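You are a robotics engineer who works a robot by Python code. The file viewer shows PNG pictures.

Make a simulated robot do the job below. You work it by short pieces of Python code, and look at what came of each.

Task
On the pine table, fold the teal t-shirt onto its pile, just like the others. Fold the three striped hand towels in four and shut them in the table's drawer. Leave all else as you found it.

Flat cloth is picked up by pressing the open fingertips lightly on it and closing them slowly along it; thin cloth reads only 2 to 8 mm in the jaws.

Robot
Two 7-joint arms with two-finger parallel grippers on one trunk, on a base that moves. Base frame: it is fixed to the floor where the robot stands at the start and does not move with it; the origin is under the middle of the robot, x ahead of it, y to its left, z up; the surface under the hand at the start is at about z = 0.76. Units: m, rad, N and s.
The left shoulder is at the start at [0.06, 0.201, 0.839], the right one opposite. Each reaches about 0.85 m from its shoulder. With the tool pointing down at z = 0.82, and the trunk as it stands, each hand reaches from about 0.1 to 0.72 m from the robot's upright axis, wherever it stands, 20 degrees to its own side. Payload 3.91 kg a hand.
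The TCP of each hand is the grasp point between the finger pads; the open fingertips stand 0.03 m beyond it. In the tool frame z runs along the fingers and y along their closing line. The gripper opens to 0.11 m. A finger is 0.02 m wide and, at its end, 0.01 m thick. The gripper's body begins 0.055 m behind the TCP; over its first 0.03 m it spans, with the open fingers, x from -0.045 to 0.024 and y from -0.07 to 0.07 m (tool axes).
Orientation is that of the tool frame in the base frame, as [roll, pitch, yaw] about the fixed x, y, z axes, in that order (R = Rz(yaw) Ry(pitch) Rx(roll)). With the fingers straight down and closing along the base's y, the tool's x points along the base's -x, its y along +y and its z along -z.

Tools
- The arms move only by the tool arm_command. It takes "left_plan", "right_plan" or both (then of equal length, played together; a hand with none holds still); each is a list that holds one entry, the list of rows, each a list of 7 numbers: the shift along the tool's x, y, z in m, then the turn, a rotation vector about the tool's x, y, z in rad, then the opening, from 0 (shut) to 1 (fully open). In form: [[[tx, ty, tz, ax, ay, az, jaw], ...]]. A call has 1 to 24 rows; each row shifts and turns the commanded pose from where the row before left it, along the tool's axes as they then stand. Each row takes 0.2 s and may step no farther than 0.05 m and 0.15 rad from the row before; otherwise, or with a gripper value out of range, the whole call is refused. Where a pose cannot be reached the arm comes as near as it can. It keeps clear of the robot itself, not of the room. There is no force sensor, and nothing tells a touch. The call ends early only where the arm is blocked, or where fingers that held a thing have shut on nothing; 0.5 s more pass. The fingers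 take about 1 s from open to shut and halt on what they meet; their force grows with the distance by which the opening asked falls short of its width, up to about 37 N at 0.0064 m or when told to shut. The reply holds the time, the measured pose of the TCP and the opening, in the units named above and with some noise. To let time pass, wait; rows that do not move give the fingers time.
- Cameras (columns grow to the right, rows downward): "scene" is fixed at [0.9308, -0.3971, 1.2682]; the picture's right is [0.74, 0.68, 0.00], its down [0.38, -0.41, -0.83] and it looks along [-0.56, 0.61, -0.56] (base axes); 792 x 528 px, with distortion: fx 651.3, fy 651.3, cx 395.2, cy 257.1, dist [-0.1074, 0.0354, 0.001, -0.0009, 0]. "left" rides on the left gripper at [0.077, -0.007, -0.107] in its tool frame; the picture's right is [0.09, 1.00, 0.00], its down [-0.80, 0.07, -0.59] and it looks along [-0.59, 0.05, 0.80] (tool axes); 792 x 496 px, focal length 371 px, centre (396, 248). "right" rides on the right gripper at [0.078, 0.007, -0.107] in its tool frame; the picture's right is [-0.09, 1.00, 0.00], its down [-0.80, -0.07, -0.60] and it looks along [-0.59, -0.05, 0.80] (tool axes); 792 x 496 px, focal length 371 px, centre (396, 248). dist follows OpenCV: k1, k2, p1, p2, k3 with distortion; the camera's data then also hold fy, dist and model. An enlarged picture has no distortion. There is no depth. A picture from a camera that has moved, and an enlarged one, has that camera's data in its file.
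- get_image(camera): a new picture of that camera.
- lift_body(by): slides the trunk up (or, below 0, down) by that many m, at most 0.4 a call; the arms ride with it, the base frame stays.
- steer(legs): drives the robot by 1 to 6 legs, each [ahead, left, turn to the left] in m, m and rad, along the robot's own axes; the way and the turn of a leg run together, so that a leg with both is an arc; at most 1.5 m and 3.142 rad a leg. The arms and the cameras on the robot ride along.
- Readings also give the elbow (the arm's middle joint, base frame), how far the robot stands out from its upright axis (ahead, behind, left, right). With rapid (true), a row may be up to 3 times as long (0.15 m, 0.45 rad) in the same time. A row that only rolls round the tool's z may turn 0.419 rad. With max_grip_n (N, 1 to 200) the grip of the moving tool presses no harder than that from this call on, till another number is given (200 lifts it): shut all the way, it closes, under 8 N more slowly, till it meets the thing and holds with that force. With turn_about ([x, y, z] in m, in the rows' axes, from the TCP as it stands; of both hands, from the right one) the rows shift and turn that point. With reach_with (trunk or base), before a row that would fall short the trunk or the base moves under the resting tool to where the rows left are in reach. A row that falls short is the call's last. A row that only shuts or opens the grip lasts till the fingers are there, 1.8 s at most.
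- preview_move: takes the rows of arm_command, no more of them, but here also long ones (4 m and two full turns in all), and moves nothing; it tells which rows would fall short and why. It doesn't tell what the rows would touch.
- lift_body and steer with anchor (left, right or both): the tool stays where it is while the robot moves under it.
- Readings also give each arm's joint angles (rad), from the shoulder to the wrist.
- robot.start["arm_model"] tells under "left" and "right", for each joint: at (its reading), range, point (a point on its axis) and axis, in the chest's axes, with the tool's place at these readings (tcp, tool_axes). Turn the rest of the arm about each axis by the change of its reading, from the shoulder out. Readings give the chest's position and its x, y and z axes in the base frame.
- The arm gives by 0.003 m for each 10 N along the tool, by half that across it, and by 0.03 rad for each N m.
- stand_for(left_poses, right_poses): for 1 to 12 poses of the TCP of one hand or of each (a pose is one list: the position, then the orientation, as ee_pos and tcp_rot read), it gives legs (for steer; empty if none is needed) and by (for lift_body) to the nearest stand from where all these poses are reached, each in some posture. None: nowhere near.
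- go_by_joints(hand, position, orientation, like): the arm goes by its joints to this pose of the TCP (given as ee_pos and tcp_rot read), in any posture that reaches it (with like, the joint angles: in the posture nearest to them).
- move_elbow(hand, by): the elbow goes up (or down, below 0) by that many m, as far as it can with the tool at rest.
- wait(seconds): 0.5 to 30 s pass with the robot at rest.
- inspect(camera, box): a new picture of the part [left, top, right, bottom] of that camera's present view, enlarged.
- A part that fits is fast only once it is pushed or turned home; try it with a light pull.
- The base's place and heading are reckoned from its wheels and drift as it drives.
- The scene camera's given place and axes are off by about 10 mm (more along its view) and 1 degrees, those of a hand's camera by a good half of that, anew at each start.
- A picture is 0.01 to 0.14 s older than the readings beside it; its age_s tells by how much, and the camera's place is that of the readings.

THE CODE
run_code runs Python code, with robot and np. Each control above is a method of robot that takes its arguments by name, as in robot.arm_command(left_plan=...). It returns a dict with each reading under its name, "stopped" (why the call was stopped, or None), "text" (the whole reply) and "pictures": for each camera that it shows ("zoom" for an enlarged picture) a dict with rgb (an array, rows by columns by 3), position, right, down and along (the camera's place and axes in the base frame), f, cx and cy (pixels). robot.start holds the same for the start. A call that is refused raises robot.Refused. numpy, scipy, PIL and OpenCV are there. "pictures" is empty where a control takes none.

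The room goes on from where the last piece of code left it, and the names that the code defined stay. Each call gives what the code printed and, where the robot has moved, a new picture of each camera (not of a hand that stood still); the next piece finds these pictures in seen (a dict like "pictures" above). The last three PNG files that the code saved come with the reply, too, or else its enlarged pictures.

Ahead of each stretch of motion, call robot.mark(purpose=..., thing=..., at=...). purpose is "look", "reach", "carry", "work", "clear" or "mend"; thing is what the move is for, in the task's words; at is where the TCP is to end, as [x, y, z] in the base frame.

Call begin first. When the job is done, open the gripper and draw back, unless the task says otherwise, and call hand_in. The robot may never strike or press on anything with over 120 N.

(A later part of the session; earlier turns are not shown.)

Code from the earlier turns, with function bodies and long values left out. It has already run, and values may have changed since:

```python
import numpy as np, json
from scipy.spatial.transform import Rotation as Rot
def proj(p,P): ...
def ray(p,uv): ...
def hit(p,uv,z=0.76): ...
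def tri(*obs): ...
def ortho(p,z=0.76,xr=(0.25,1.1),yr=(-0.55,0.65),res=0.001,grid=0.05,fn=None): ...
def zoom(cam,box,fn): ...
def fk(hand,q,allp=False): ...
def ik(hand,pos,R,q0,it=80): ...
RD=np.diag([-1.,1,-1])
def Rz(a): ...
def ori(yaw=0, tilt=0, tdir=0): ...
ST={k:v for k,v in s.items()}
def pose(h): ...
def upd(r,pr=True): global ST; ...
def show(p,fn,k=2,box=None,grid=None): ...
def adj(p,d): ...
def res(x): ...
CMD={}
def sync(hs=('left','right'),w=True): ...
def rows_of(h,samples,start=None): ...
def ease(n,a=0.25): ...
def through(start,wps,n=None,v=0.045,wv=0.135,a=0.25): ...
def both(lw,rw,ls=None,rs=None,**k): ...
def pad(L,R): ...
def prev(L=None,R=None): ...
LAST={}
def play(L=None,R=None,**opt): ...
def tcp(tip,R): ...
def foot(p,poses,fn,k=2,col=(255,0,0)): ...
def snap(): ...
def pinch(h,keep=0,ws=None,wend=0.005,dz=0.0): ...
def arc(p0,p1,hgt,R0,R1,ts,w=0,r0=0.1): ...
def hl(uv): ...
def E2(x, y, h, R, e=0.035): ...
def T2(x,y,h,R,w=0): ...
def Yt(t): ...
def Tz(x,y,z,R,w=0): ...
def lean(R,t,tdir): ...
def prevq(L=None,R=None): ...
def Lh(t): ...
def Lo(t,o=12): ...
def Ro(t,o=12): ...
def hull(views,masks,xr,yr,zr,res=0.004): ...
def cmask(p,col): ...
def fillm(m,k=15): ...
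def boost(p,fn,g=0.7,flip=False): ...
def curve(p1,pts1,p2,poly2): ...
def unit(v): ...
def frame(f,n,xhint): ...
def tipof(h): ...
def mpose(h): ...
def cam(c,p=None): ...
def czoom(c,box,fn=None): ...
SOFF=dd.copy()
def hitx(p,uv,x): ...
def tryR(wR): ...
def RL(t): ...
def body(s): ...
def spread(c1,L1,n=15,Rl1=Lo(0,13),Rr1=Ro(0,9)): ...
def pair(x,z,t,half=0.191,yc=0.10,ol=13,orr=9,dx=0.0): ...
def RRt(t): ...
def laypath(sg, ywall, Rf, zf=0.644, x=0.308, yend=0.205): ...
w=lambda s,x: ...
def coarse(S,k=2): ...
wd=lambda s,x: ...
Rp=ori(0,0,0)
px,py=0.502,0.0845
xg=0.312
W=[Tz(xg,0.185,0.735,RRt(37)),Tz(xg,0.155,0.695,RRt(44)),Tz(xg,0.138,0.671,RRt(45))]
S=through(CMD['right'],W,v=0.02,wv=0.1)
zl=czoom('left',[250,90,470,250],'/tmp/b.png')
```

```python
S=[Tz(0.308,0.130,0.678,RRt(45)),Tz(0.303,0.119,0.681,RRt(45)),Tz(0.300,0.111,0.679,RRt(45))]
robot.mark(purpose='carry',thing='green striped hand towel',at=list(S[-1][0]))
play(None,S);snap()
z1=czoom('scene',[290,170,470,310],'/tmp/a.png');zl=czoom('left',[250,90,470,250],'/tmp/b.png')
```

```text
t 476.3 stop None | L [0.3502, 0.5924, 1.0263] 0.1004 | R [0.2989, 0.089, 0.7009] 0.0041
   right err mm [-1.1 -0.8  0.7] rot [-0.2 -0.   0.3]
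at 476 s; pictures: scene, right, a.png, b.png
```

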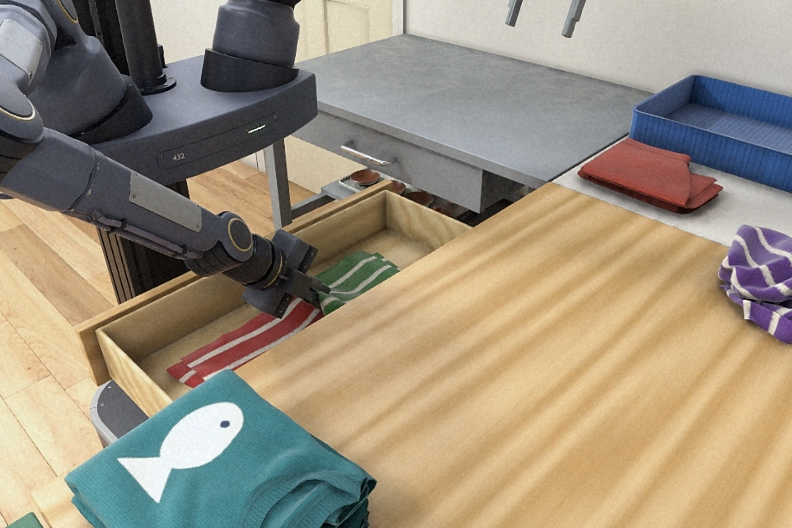

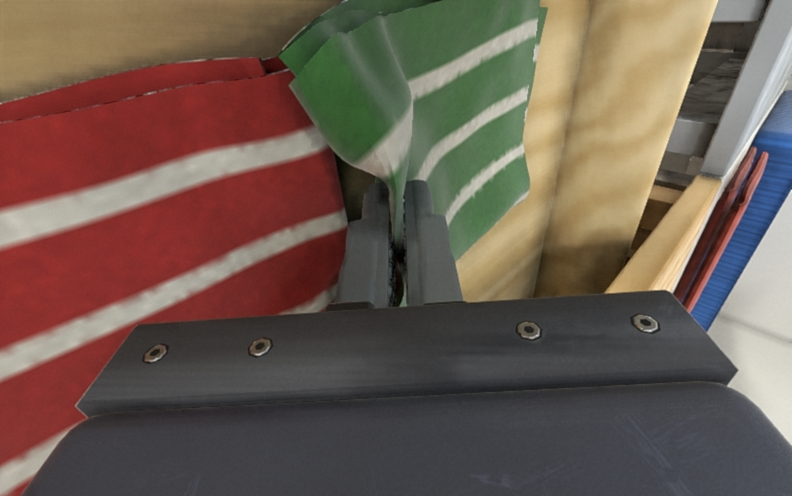

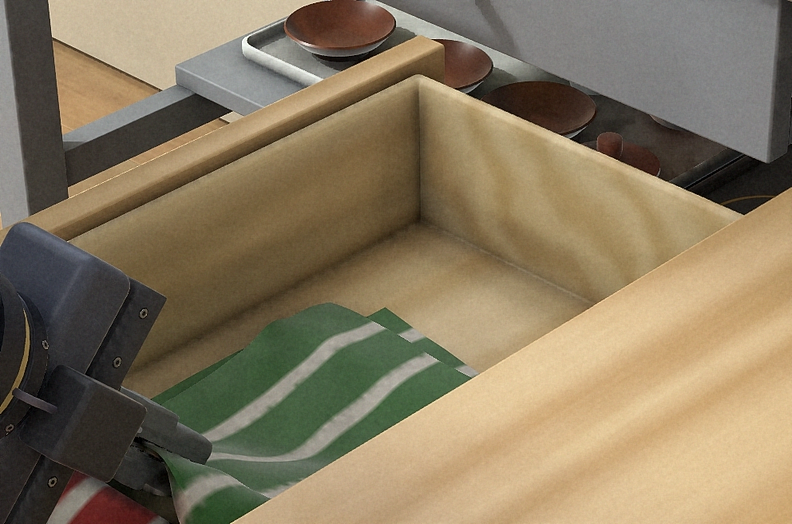

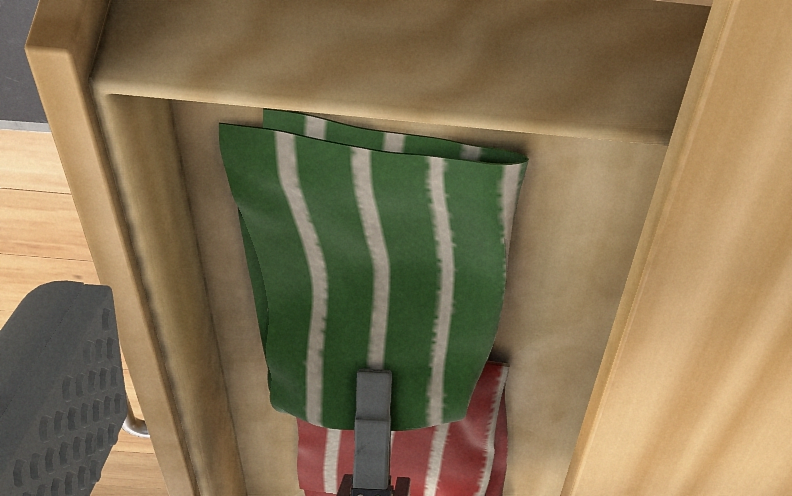

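```python
R45=RRt(45);xr=0.300
S=[Tz(xr,0.113,0.678,R45,0.018),Tz(xr,0.111,0.681,R45,0.024)]
S+=through(S[-1],[Tz(xr,0.08,0.695,R45,0.026),Tz(xr,0.05,0.725,RRt(44),0.035),Tz(0.31,0.0,0.81,ori(15,45,90),0.06)],v=0.03)
S2=through(S[-1],[Tz(0.35,-0.07,0.91,ori(55,55,90),0.06),Tz(0.385,-0.13,0.98,ori(90,70,90),0.06)])
print(len(S),len(S2),prevq(None,S+S2))
robot.mark(purpose='clear',thing='green striped hand towel',at=list(S[-1][0]))
play(None,S);snap();print(ST['right_joint angles'])
z1=czoom('scene',[270,200,450,330],'/tmp/a.png');zl=czoom('left',[270,105,450,270],'/tmp/b.png')
```

```text
9 12 every row is in reach
t 478.7 stop None | L [0.3503, 0.5921, 1.0264] 0.1004 | R [0.3099, -0.0222, 0.8324] 0.06
   right err mm [-0.1 -1.   1.2] rot [-0.2 -0.1  0.3]
[0.604, 0.934, 0.365, 2.082, 0.347, 0.337, -0.963]
at 479 s; pictures: scene, right, a.png, b.png
```

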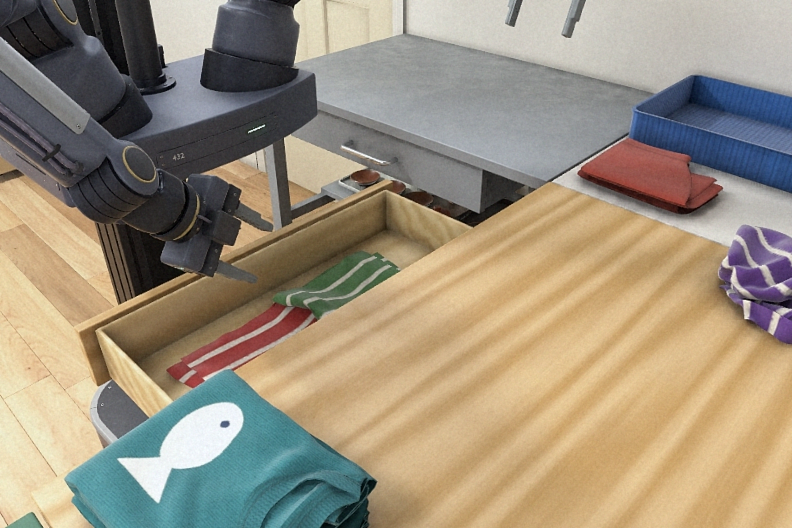

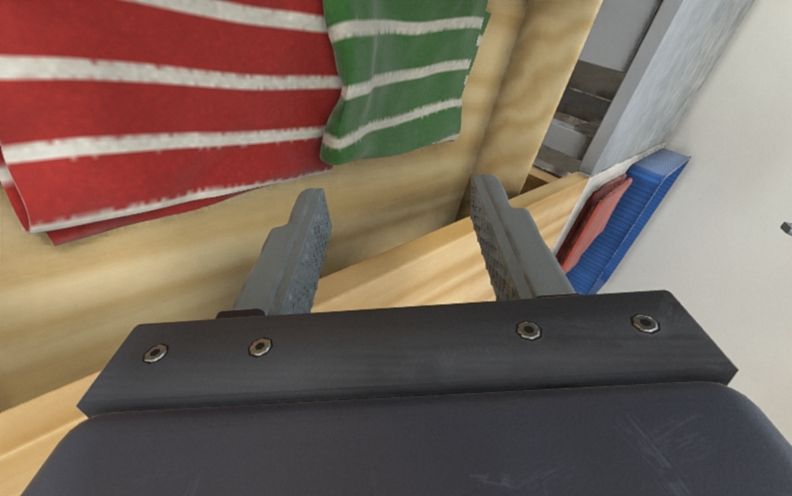

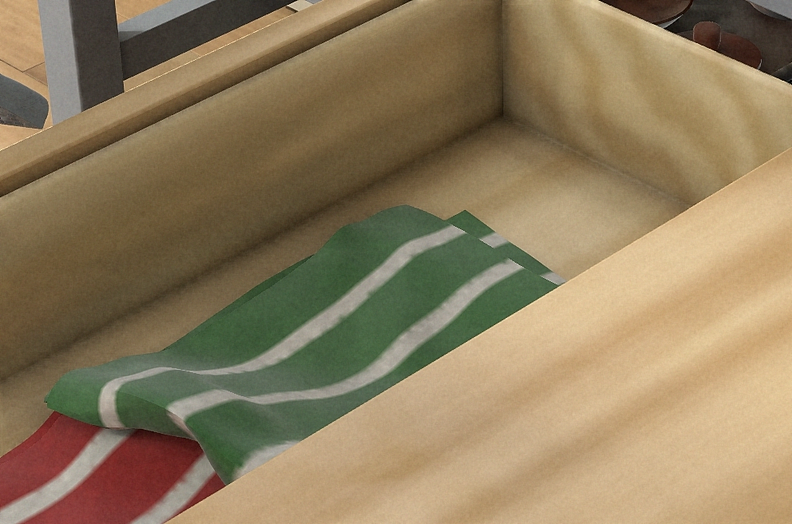

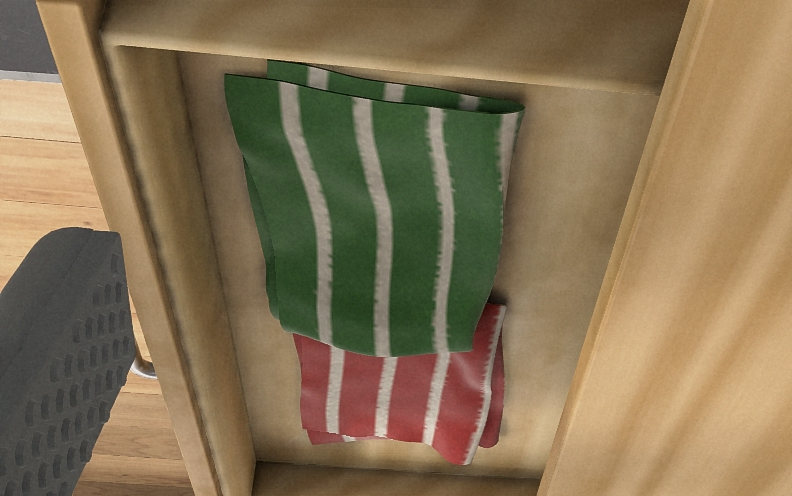

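```python
print(tri((z1,(108,392)),(zl,(325,338))))
Rs=RRt(6)
S=through(CMD['right'],[Tz(0.305,0.13,0.775,RRt(25),0.045),Tz(0.302,0.205,0.70,Rs,0.04),Tz(0.302,0.212,0.668,Rs,0.04)],v=0.04)+[Tz(0.302,0.212,0.658,Rs,0.04),Tz(0.302,0.212,0.652,Rs,0.04)]
Rs=RD
S=through(CMD['right'],[Tz(0.305,0.13,0.775,RRt(22),0.045),Tz(0.302,0.205,0.70,Rs,0.04),Tz(0.302,0.212,0.668,Rs,0.04)],v=0.04)+[Tz(0.302,0.212,0.658,Rs,0.04),Tz(0.302,0.212,0.650,Rs,0.04)]
print(len(S),prevq(None,S))
robot.mark(purpose='reach',thing='green striped hand towel',at=list(S[-1][0]))
play(None,S);print(ST['right_joint angles'])
```

```text
(array([0.2618, 0.0705, 0.6766]), [0.0024, 0.0024])
11 every row is in reach
t 481.8 stop None | L [0.3503, 0.5928, 1.0261] 0.1004 | R [0.301, 0.2119, 0.6813] 0.037
   right err mm [-1.  -0.1  1.3] rot [0.1 0.2 0.3]
[-1.086, 1.677, -0.51, 1.457, 0.84, 0.468, 0.218]
at 482 s; pictures: scene, right
```

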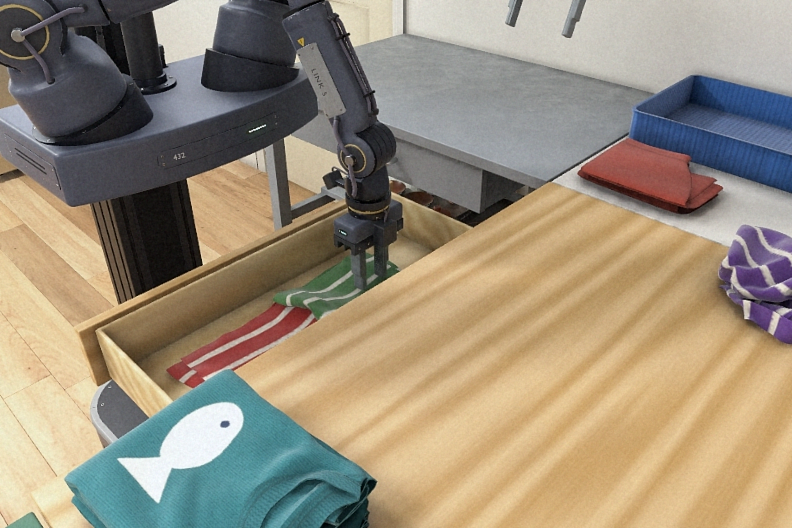

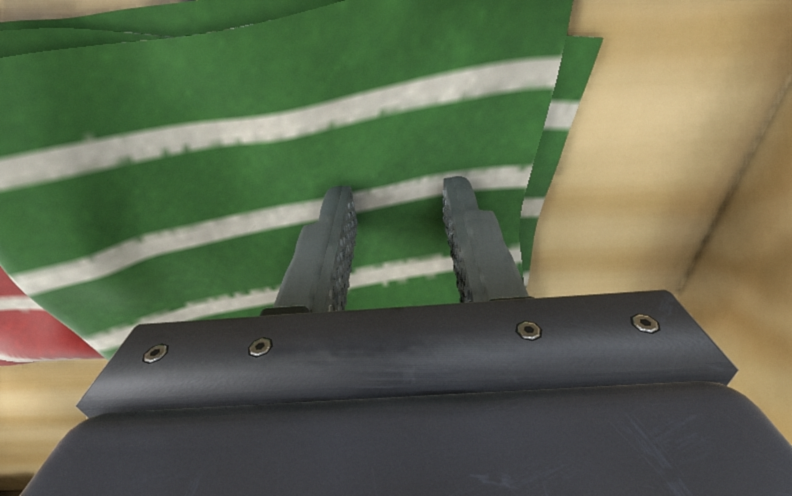

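```python
S=[Tz(0.302,0.212,0.6458,Rs,0.037)]+[Tz(0.302,0.212+0.046*u,0.6458,Rs,0.037) for u in ease(6,0.3)]
robot.mark(purpose='work',thing='green striped hand towel',at=list(S[-1][0]))
play(None,S);snap()
z1=czoom('scene',[270,200,450,330],'/tmp/a.png');zl=czoom('left',[270,105,450,270],'/tmp/b.png')
```

```text
t 483.7 stop None | L [0.3501, 0.5926, 1.0262] 0.1004 | R [0.3013, 0.2564, 0.6797] 0.0358
   right err mm [-0.7 -1.6  3.9] rot [0.2 0.1 0.3]
at 484 s; pictures: scene, right, a.png, b.png
```

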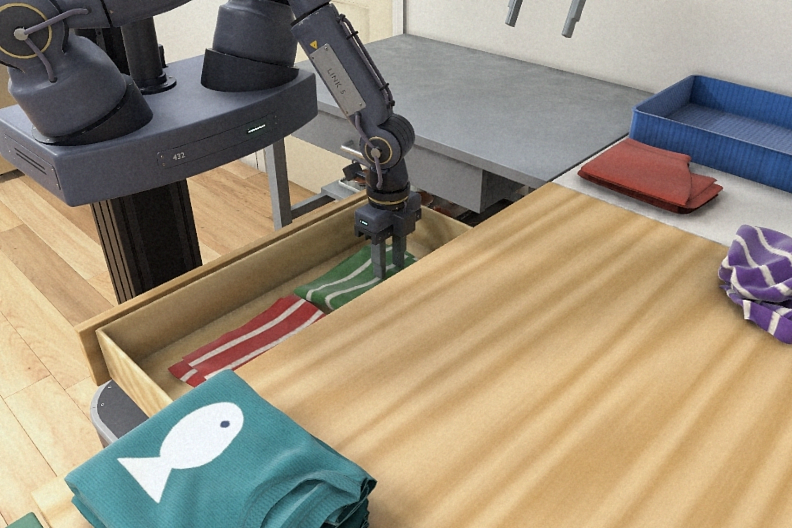

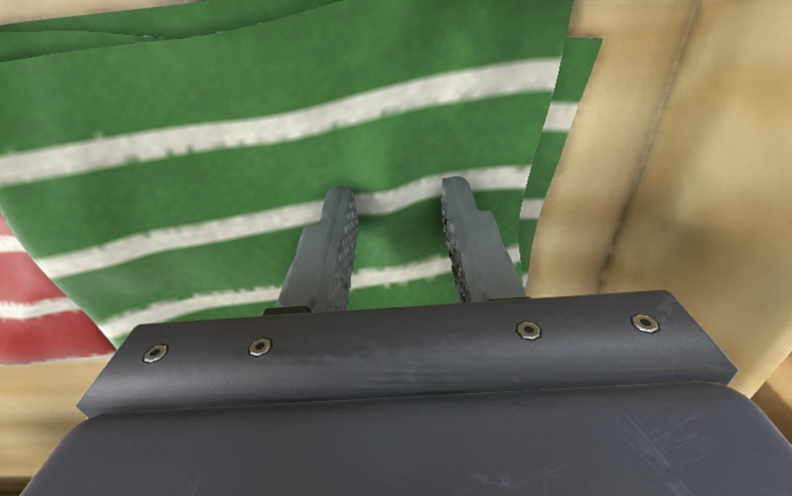

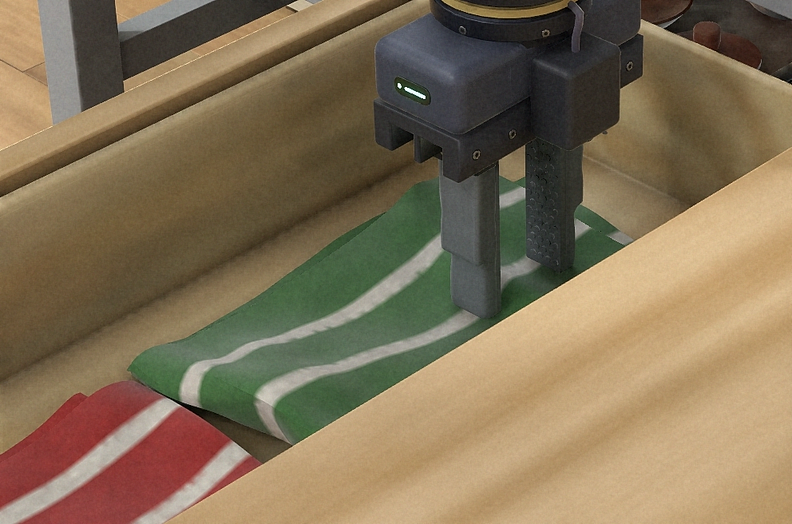

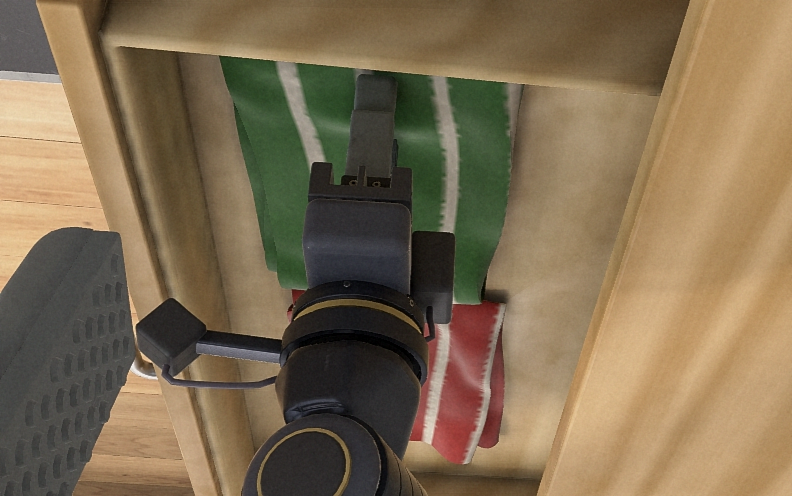

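```python
S=through(CMD['right'],[Tz(0.303,0.257,0.685,RD,0.04),Tz(0.315,0.21,0.80,ori(10,10,90),0.05),Tz(0.35,0.03,0.92,ori(50,40,90),0.06),Tz(0.385,-0.13,0.98,ori(90,70,90),0.06)])
print(len(S),prevq(None,S))
robot.mark(purpose='clear',thing='green striped hand towel',at=list(S[-1][0]))
play(None,S);snap();print(ST['right_joint angles'])
z1=czoom('scene',[270,200,450,330],'/tmp/a.png');zl=czoom('left',[270,105,450,270],'/tmp/b.png')
```

```text
19 every row is in reach
t 487.9 stop None | L [0.3503, 0.5917, 1.0267] 0.1004 | R [0.3857, -0.1589, 0.9916] 0.0599
   right err mm [ 0.7 -0.7  1.3] rot [-0.2 -0.1  0.3]
[0.75, 0.71, 0.283, 1.623, 0.569, 1.349, -2.349]
at 488 s; pictures: scene, right, a.png, b.png
```

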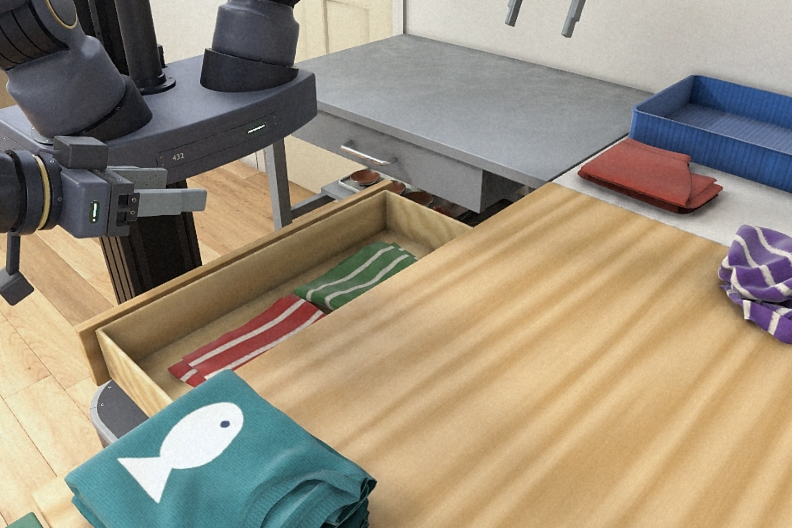

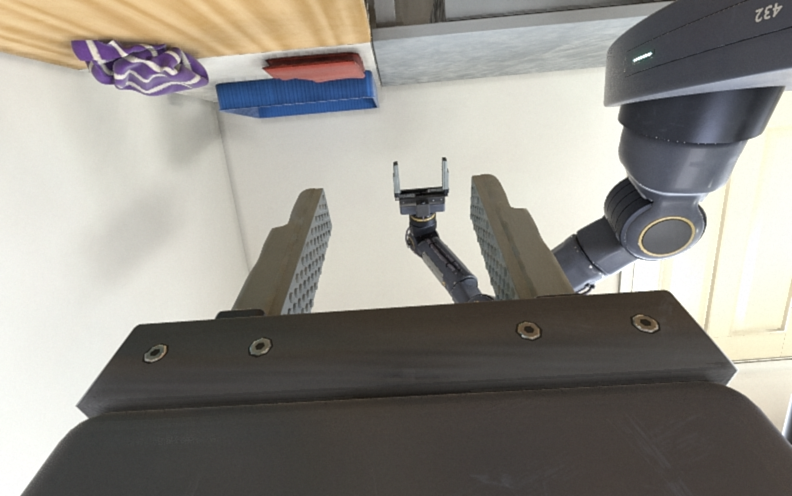

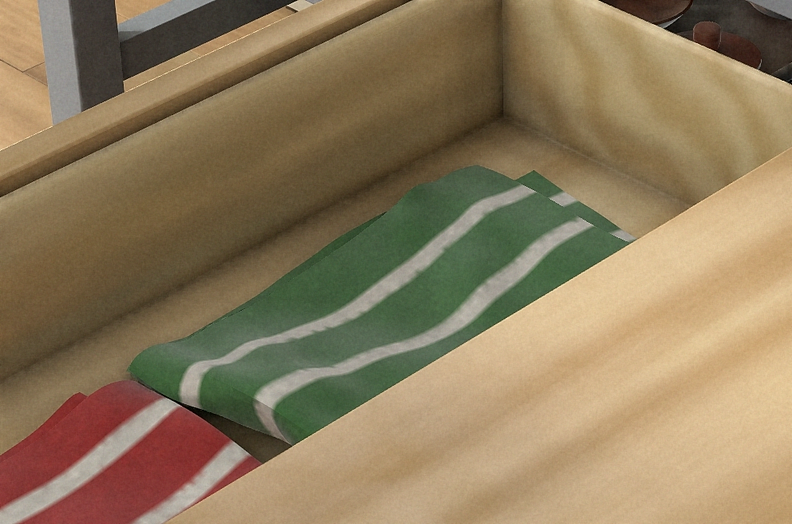

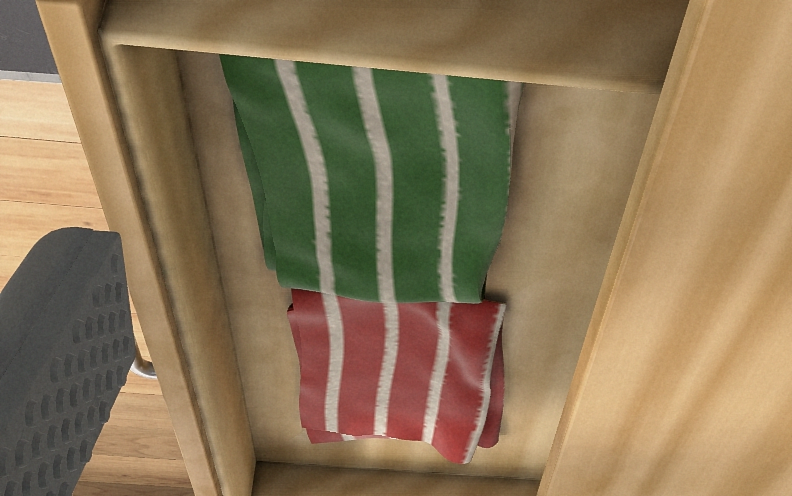

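```python
Rv=ori(0,10,0);pv=tcp([0.595,0.44,0.97],Rv)
robot.mark(purpose='reach',thing='purple striped hand towel',at=list(pv+np.array([0.17,0,0])))
r=upd(robot.go_by_joints(hand='left',position=list(pv),orientation=list(Rot.from_matrix(Rv).as_euler('xyz')),like=[0.1,0.8,0.0,0.9,-0.3,1.3,0.0]))
print(ST['left_joint angles'],r['stopped'])
if not r['stopped']:
    r=upd(robot.steer(legs=[[0.17,0,0]]));sync(w=False);print(ST['robot x, y, heading'])
    snap();P1=LAST['left']
    p1=czoom('left',[230,0,582,260],'/tmp/a.png');zp=czoom('scene',[680,215,792,355],'/tmp/b.png')
```

```text
t 492.5 stop None | L [0.5898, 0.4399, 0.9991] 0.1004 | R [0.3854, -0.1592, 0.9909] 0.0599
[0.241, 0.845, 0.101, 0.97, -0.424, 1.115, -0.065] None
t 494.4 stop None | L [0.7563, 0.4413, 0.9984] 0.1004 | R [0.5534, -0.1581, 0.9906] 0.0599
[0.1144, 0.0894, -0.001]
at 494 s; pictures: scene, right, left, a.png, b.png
```

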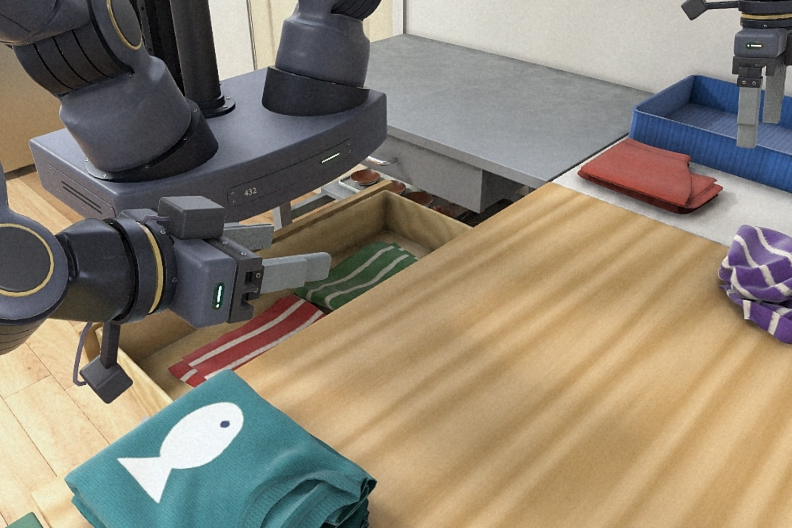

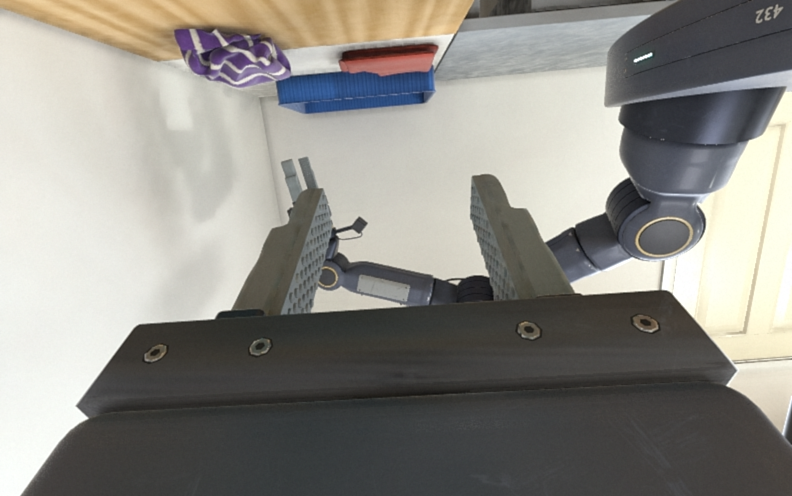

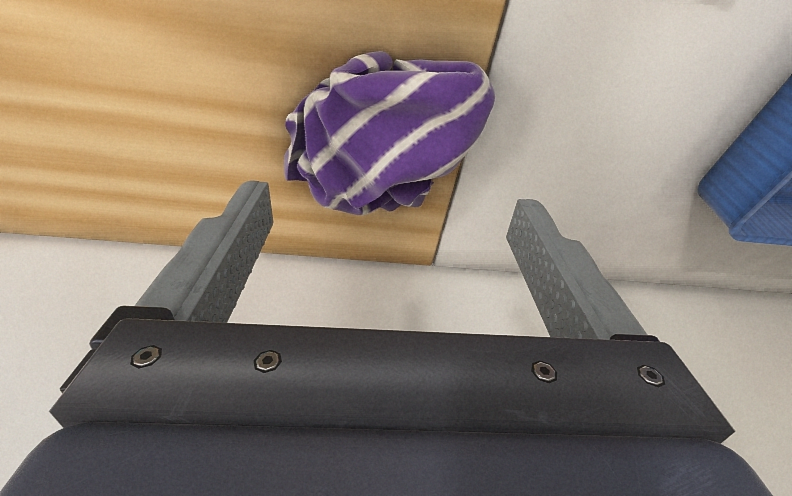

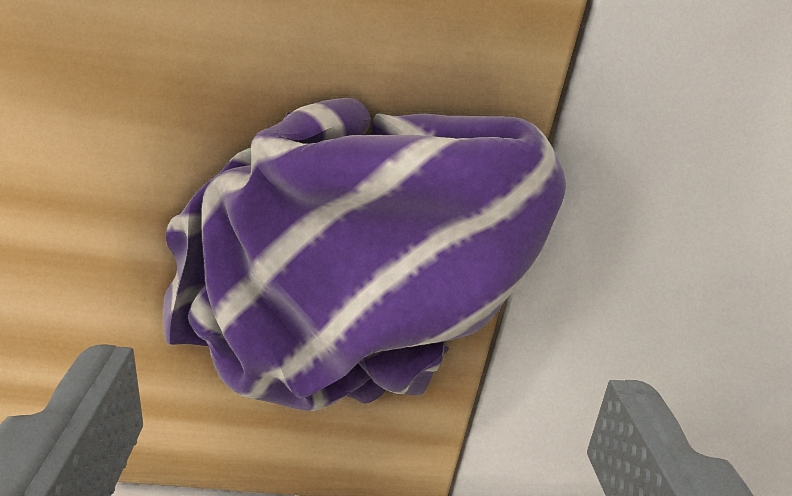

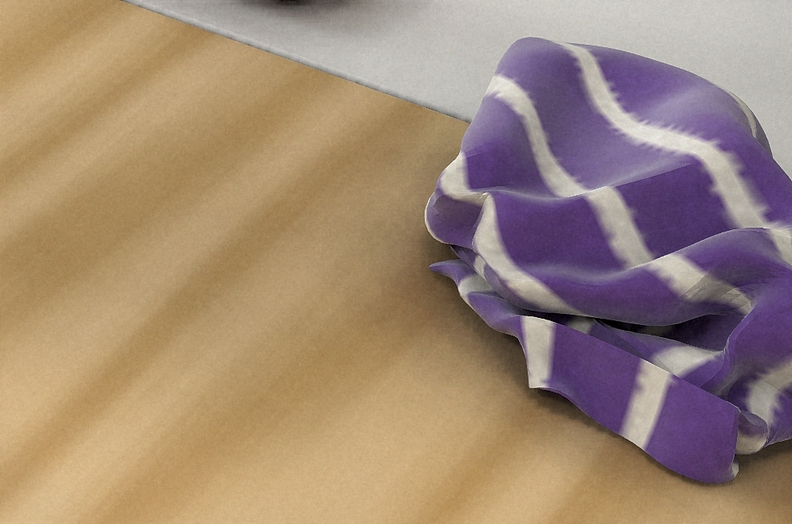

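```python
for nm,u,v in (('s2 rim',(503,82),(428,142)),('s3 rim',(568,45),(548,155)),('s2 mid',(600,193),(345,205)),('s3 mid',(640,133),(455,232)),('s3 b',(705,148),(390,277)),('s2 low',(655,265),(262,270)),('s3 low',(765,228),(325,340)),('s1',(487,195),(262,155))):
    print(nm,tri((zp,u),(p1,v)))
```

```text
s2 rim (array([0.7613, 0.4604, 0.8183]), [0.0014, 0.0014])
s3 rim (array([0.7663, 0.5077, 0.815 ]), [0.0017, 0.0017])
s2 mid (array([0.8025, 0.4334, 0.8   ]), [0.0042, 0.0042])
s3 mid (array([0.8041, 0.4793, 0.8051]), [0.0008, 0.0008])
s3 b (array([0.8246, 0.4547, 0.8179]), [0.0048, 0.0048])
s2 low (array([0.8325, 0.3975, 0.8024]), [0.0022, 0.0022])
s3 low (array([0.8567, 0.4265, 0.8146]), [0.0002, 0.0002])
s1 (array([0.7784, 0.3988, 0.8061]), [0.0004, 0.0004])
at 494 s; pictures: none, as the robot has not moved
```

```python
print('tray',np.round(hit(P1,(700,185),0.76),3),np.round(hit(P1,(735,240),0.76),3))
Rg=lean(ori(-88,0,0),10,0)
SL=through(CMD['left'],[Tz(0.762,0.468,0.865,Rg,0.07),Tz(0.771,0.472,0.786,Rg,0.07)],v=0.04)
print(len(SL),prevq(SL));print(np.round(body(SL[-1]).max(0),3),np.round(body(SL[-1]).min(0),3))
robot.mark(purpose='reach',thing='purple striped hand towel',at=list(SL[-1][0]))
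p,R,w_=SL[-1]
play(SL+[(p,R,0)]);snap()
zp2=czoom('scene',[650,180,792,355],'/tmp/b.png')
```

```text
tray [0.872 0.78  0.76 ] [0.947 0.88  0.76 ]
16 every row is in reach
[0.827 0.575 0.95 ] [0.681 0.425 0.857]
t 499.2 stop None | L [0.766, 0.4723, 0.8159] 0.0026 | R [0.553, -0.1581, 0.9909] 0.0599
   left err mm [0.2 0.3 0.4] rot [ 0.4 -0.1 -0.1]
at 499 s; pictures: scene, left, b.png
```

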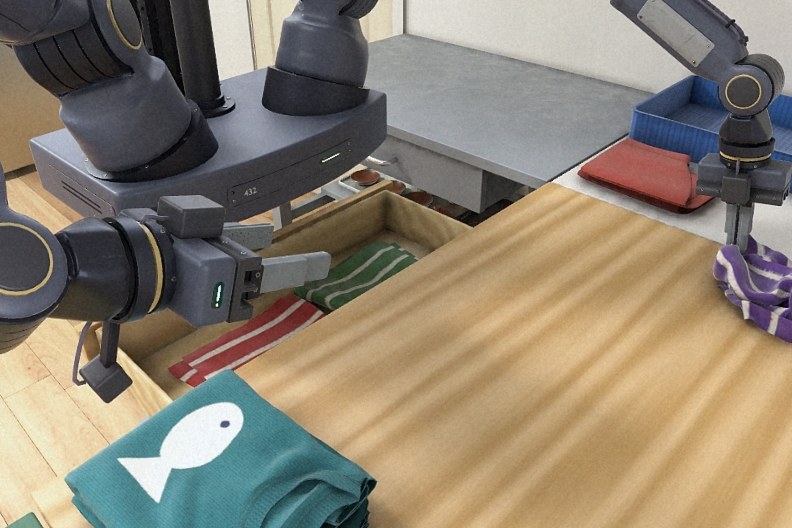

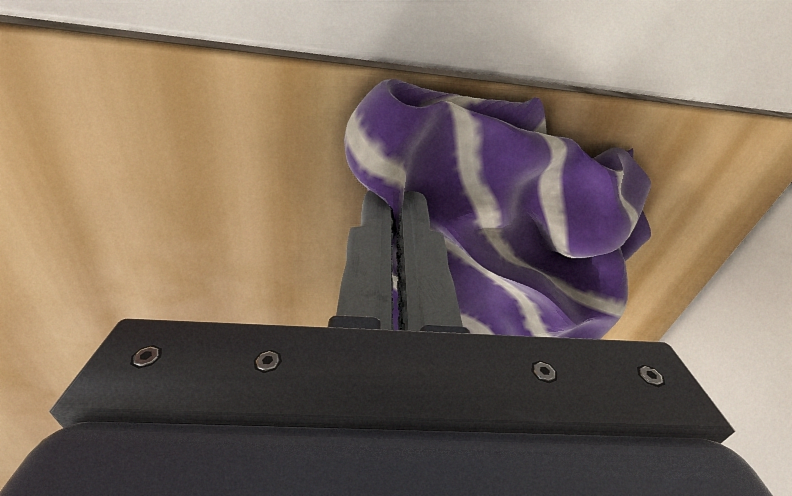

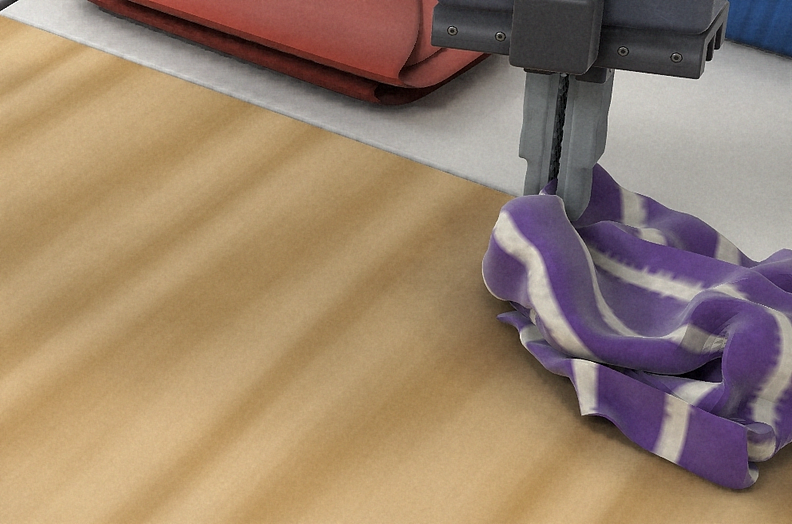

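```python
SL=through(CMD['left'],[Tz(0.755,0.44,0.93,Rg),Tz(0.68,0.31,1.12,lean(ori(-88,0,0),6,0)),Tz(0.555,0.125,1.24,ori(-88,0,0))],v=0.04)
print(len(SL),prevq(SL))
robot.mark(purpose='carry',thing='purple striped hand towel',at=[0.39,0.125,1.27])
r=play(SL)
if not r['stopped']:
    r=upd(robot.steer(legs=[[-0.165,0,0]]));sync(w=False);print(ST['robot x, y, heading'])
    robot.wait(seconds=1.5);snap()
    a=czoom('scene',[260,0,470,200],'/tmp/a.png');b=czoom('right',[290,60,510,310],'/tmp/b.png')
```

```text
19 every row is in reach
t 503.9 stop None | L [0.5548, 0.1241, 1.27] 0.0026 | R [0.553, -0.1589, 0.9907] 0.0599
   left err mm [-0.2 -0.9  0. ] rot [ 0.3 -0.   0.2]
t 505.9 stop None | L [0.3928, 0.1242, 1.2704] 0.0026 | R [0.3903, -0.1595, 0.9909] 0.0599
[-0.0499, 0.0866, -0.001]
at 509 s; pictures: scene, right, left, a.png, b.png
```

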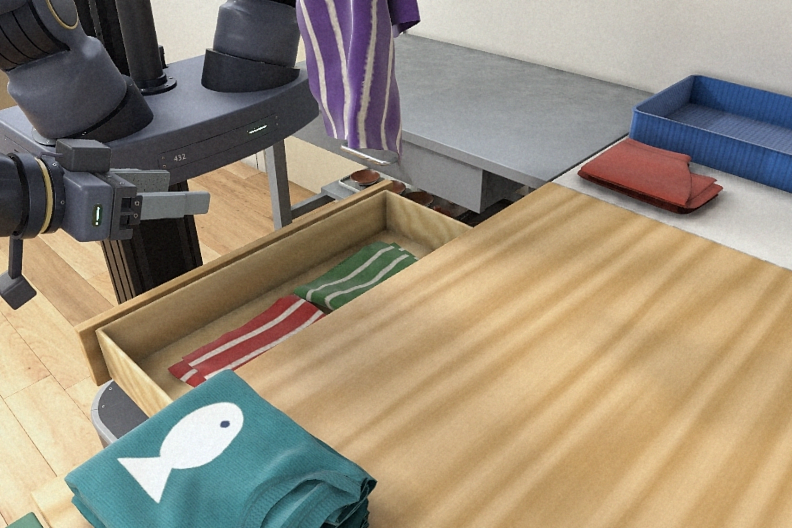

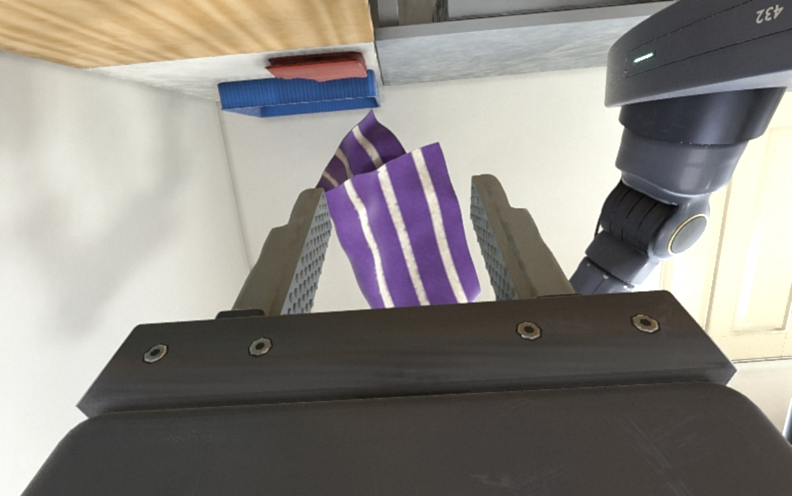

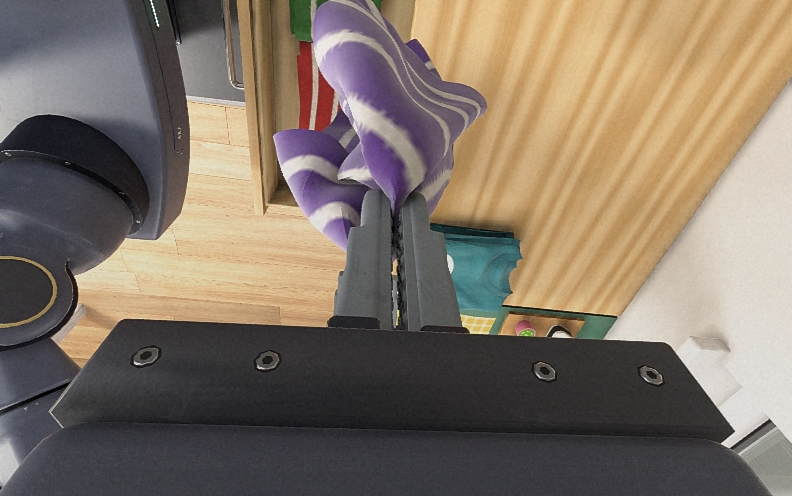

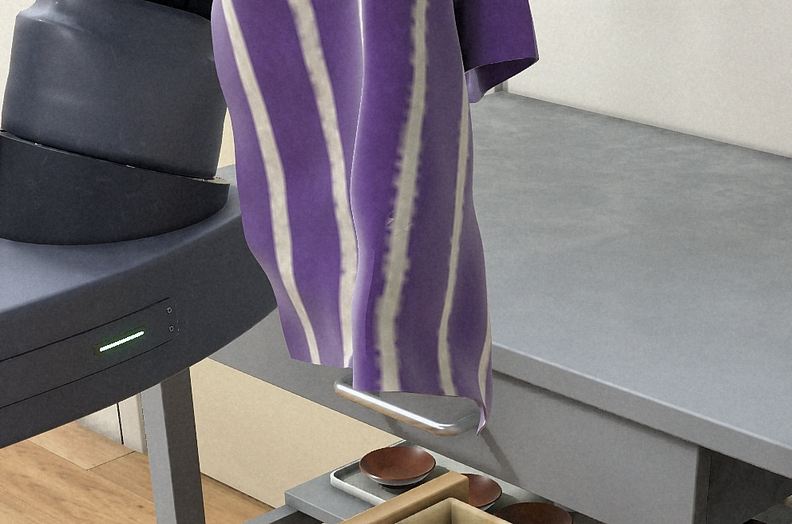

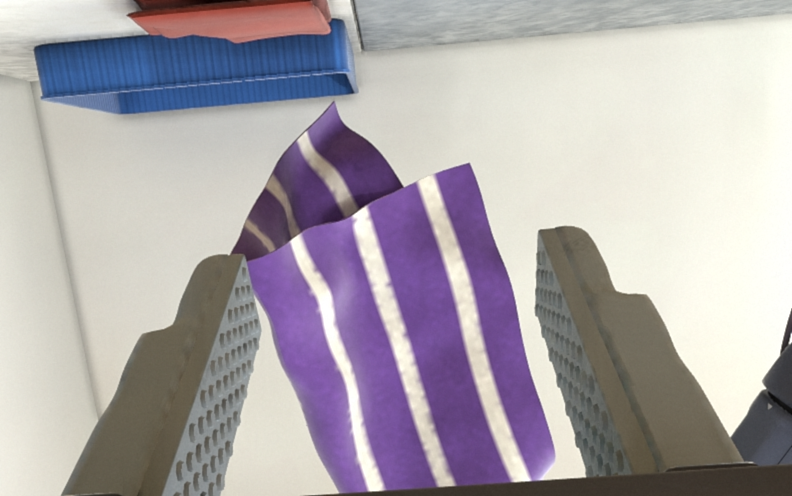

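```python
E=tri((a,(291,359)),(b,(470,163)));e1=tri((a,(316,364)),(b,(428,177)));e2=tri((a,(347,368)),(b,(361,210)));eL=tri((a,(247,245)),(b,(520,330)))
F=tri((a,(477,434)),(b,(335,101)))
print(E,e1,e2,eL,F,sep='\n')
d=e1[0]-E[0];print(np.degrees(np.arctan2(d[1],d[0])),np.degrees(np.arcsin(d[2]/np.linalg.norm(d))),np.linalg.norm(d))
d=e2[0]-E[0];print(np.degrees(np.arctan2(d[1],d[0])),np.degrees(np.arcsin(d[2]/np.linalg.norm(d))),np.linalg.norm(d))
z=czoom('scene',[110,150,230,230]);foot(z,[mpose('right')],'/tmp/f.png',k=1)
print({k:v for k,v in ST.items() if 'allow' in k})
```

```text
(array([0.3567, 0.0822, 0.9611]), [0.0019, 0.0019])
(array([0.3774, 0.0795, 0.9656]), [0.0015, 0.0015])
(array([0.4106, 0.0685, 0.9771]), [0.0007, 0.0007])
(array([0.3452, 0.0625, 1.0296]), [0.0106, 0.0106])
(array([0.4237, 0.139 , 0.9235]), [0.002, 0.002])
-7.491825166234561 12.065836255004335 0.021425173450759914
-14.248995791765907 16.056249787807953 0.05790140216211486
{"left joints allow a turn about the tool's z of": [2.443, -4.014], "right joints allow a turn about the tool's z of": [5.76, -1.92]}
at 511 s; pictures: f.png
```

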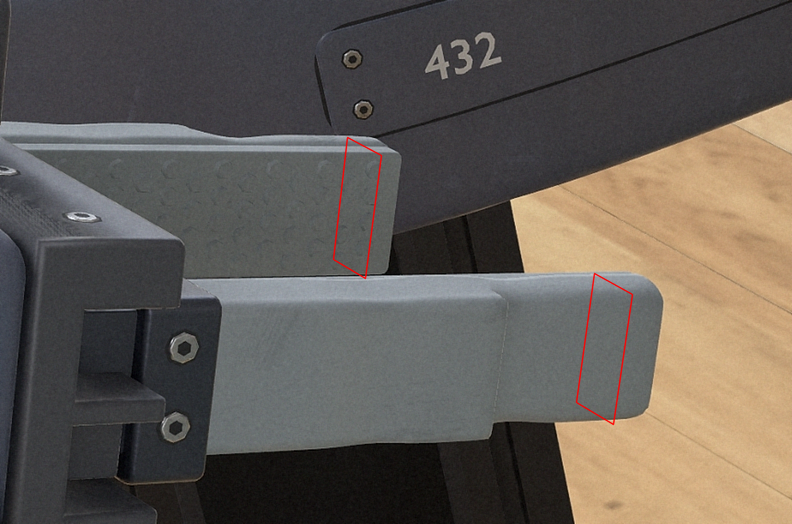

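```python
SOFF=np.array(SOFF)+np.array([-0.002,-0.003,0])
dy=85;ax0=tipof('left')[:2];ax1=np.array([0.36,0.14]);zt=1.255
E0=E[0]+np.array([-0.001,-0.002,0]);En=np.r_[ax1+(Rz(dy)@np.r_[E0[:2]-ax0,0])[:2],E0[2]+zt-tipof('left')[2]];hd=76
Rb=ori(hd,103,hd);f=Rb[:,2];up=-Rb[:,0];g=En+0.011*up+0.027*f
SL,SR=both([Tz(*ax1,zt,Rz(dy)@CMD['left'][1])],[Tz(*(g-0.115*f),Rb,0.04)],v=0.03,wv=0.13)
print(En,len(SR),prevq(SL,SR+through(SR[-1],[Tz(*g,Rb,0.04)])))
robot.mark(purpose='reach',thing='purple striped hand towel',at=list(SR[-1][0]))
play(SL,SR);robot.wait(seconds=1.5);snap()
u=proj(LAST['scene'],[En])[0].astype(int);a2=czoom('scene',[int(u[0]-55),int(u[1]-55),int(u[0]+80),int(u[1]+35)],'/tmp/a.png');b2=czoom('right',[300,20,500,170],'/tmp/b.png')
```

```text
[0.4007 0.0991 0.9757] 14 every row is in reach
t 515.1 stop None | L [0.3604, 0.1402, 1.2849] 0.0026 | R [0.3719, -0.0136, 0.9604] 0.0389
   left err mm [ 0.3  0.3 -0.1] rot [ 0.1  0.2 -0.3]
   right err mm [-0.4  1.2  0.5] rot [-0.2 -0.1  0.2]
at 517 s; pictures: scene, right, left, a.png, b.png
```

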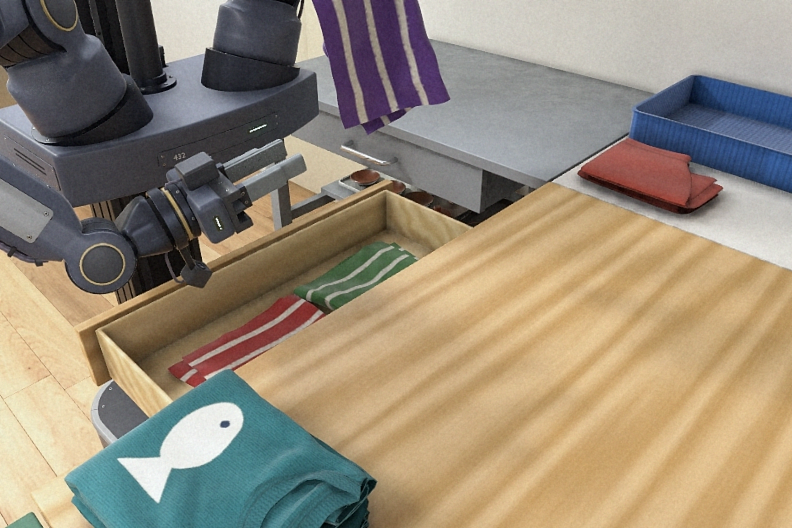

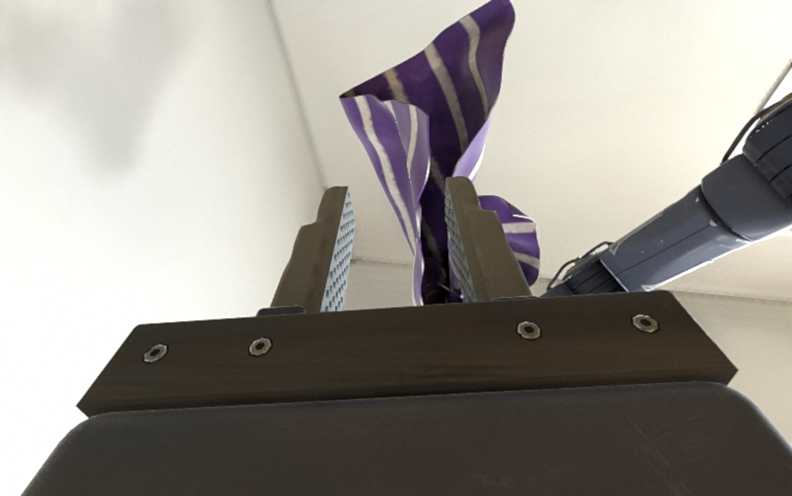

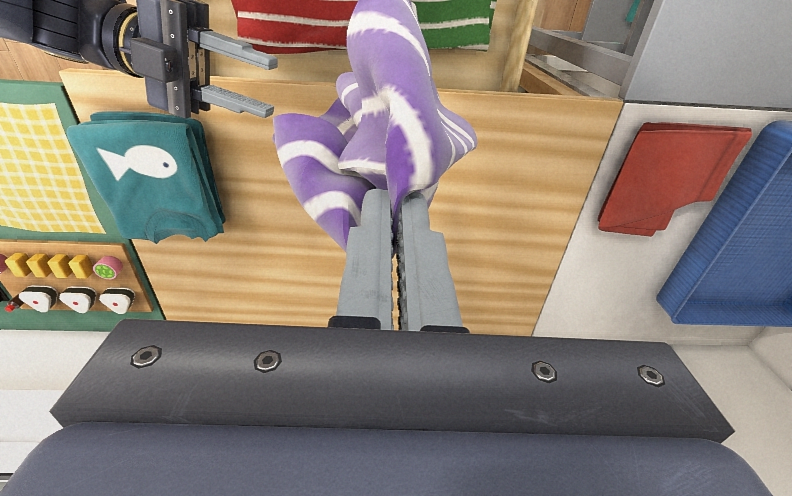

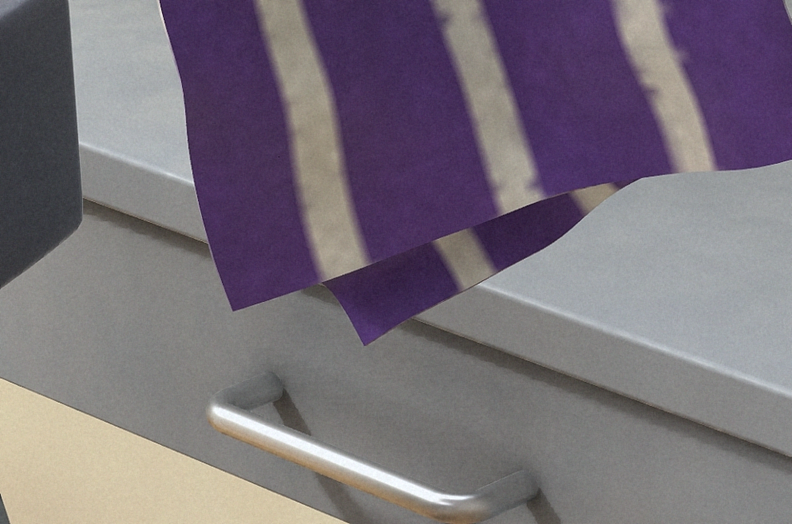

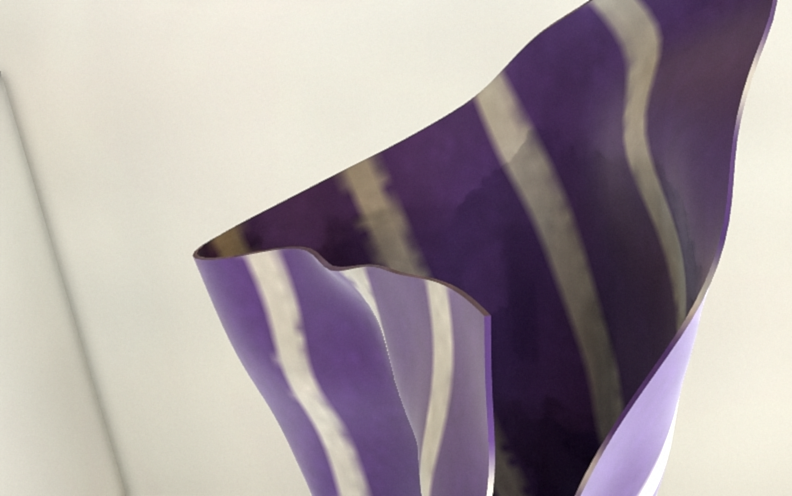

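```python
E=tri((a2,(233,310)),(b2,(489,317)));e1=tri((a2,(345,272)),(b2,(437,281)));e2=tri((a2,(520,207)),(b2,(352,268)));print(E,e1,e2)
d=unit(e1[0]-E[0]);hd2=np.degrees(np.arctan2(d[1],d[0]));el=np.degrees(np.arcsin(d[2]));print(hd2,el,np.linalg.norm(e1[0]-E[0]))
hd=float(np.clip(hd2+4,66,86));Rb=ori(hd,90+float(np.clip(el,8,16)),hd);f=Rb[:,2];up=-Rb[:,0];g=E[0]+0.028*d+0.0105*up;print(g)
SR=through(CMD['right'],[Tz(*(g-0.05*f),Rb,0.038),Tz(*g,Rb,0.038)],v=0.028)
t=prevq(None,SR);print(t)
if 'every row' in t and E[1][0]<0.002:
    robot.mark(purpose='reach',thing='purple striped hand towel',at=list(SR[-1][0]))
    p,R,w_=SR[-1]
    play(None,SR+[(p,R,0)]);snap()
    a=czoom('scene',[290,60,430,170],'/tmp/a.png')
```

```text
(array([0.3797, 0.0928, 0.9732]), [0.0017, 0.0017]) (array([0.3928, 0.1133, 0.9786]), [0.0022, 0.0022]) (array([0.4172, 0.1407, 0.9912]), [0.0021, 0.0021])
57.458727916965245 12.510157281600021 0.024868925870304356
[0.3935 0.1138 0.9895]
every row is in reach
t 518.9 stop None | L [0.3602, 0.1407, 1.2848] 0.0026 | R [0.3808, 0.0881, 0.9833] 0.0019
   right err mm [-0.8  1.1  0.3] rot [-0.1  0.1 -0.1]
at 519 s; pictures: scene, right, a.png
```

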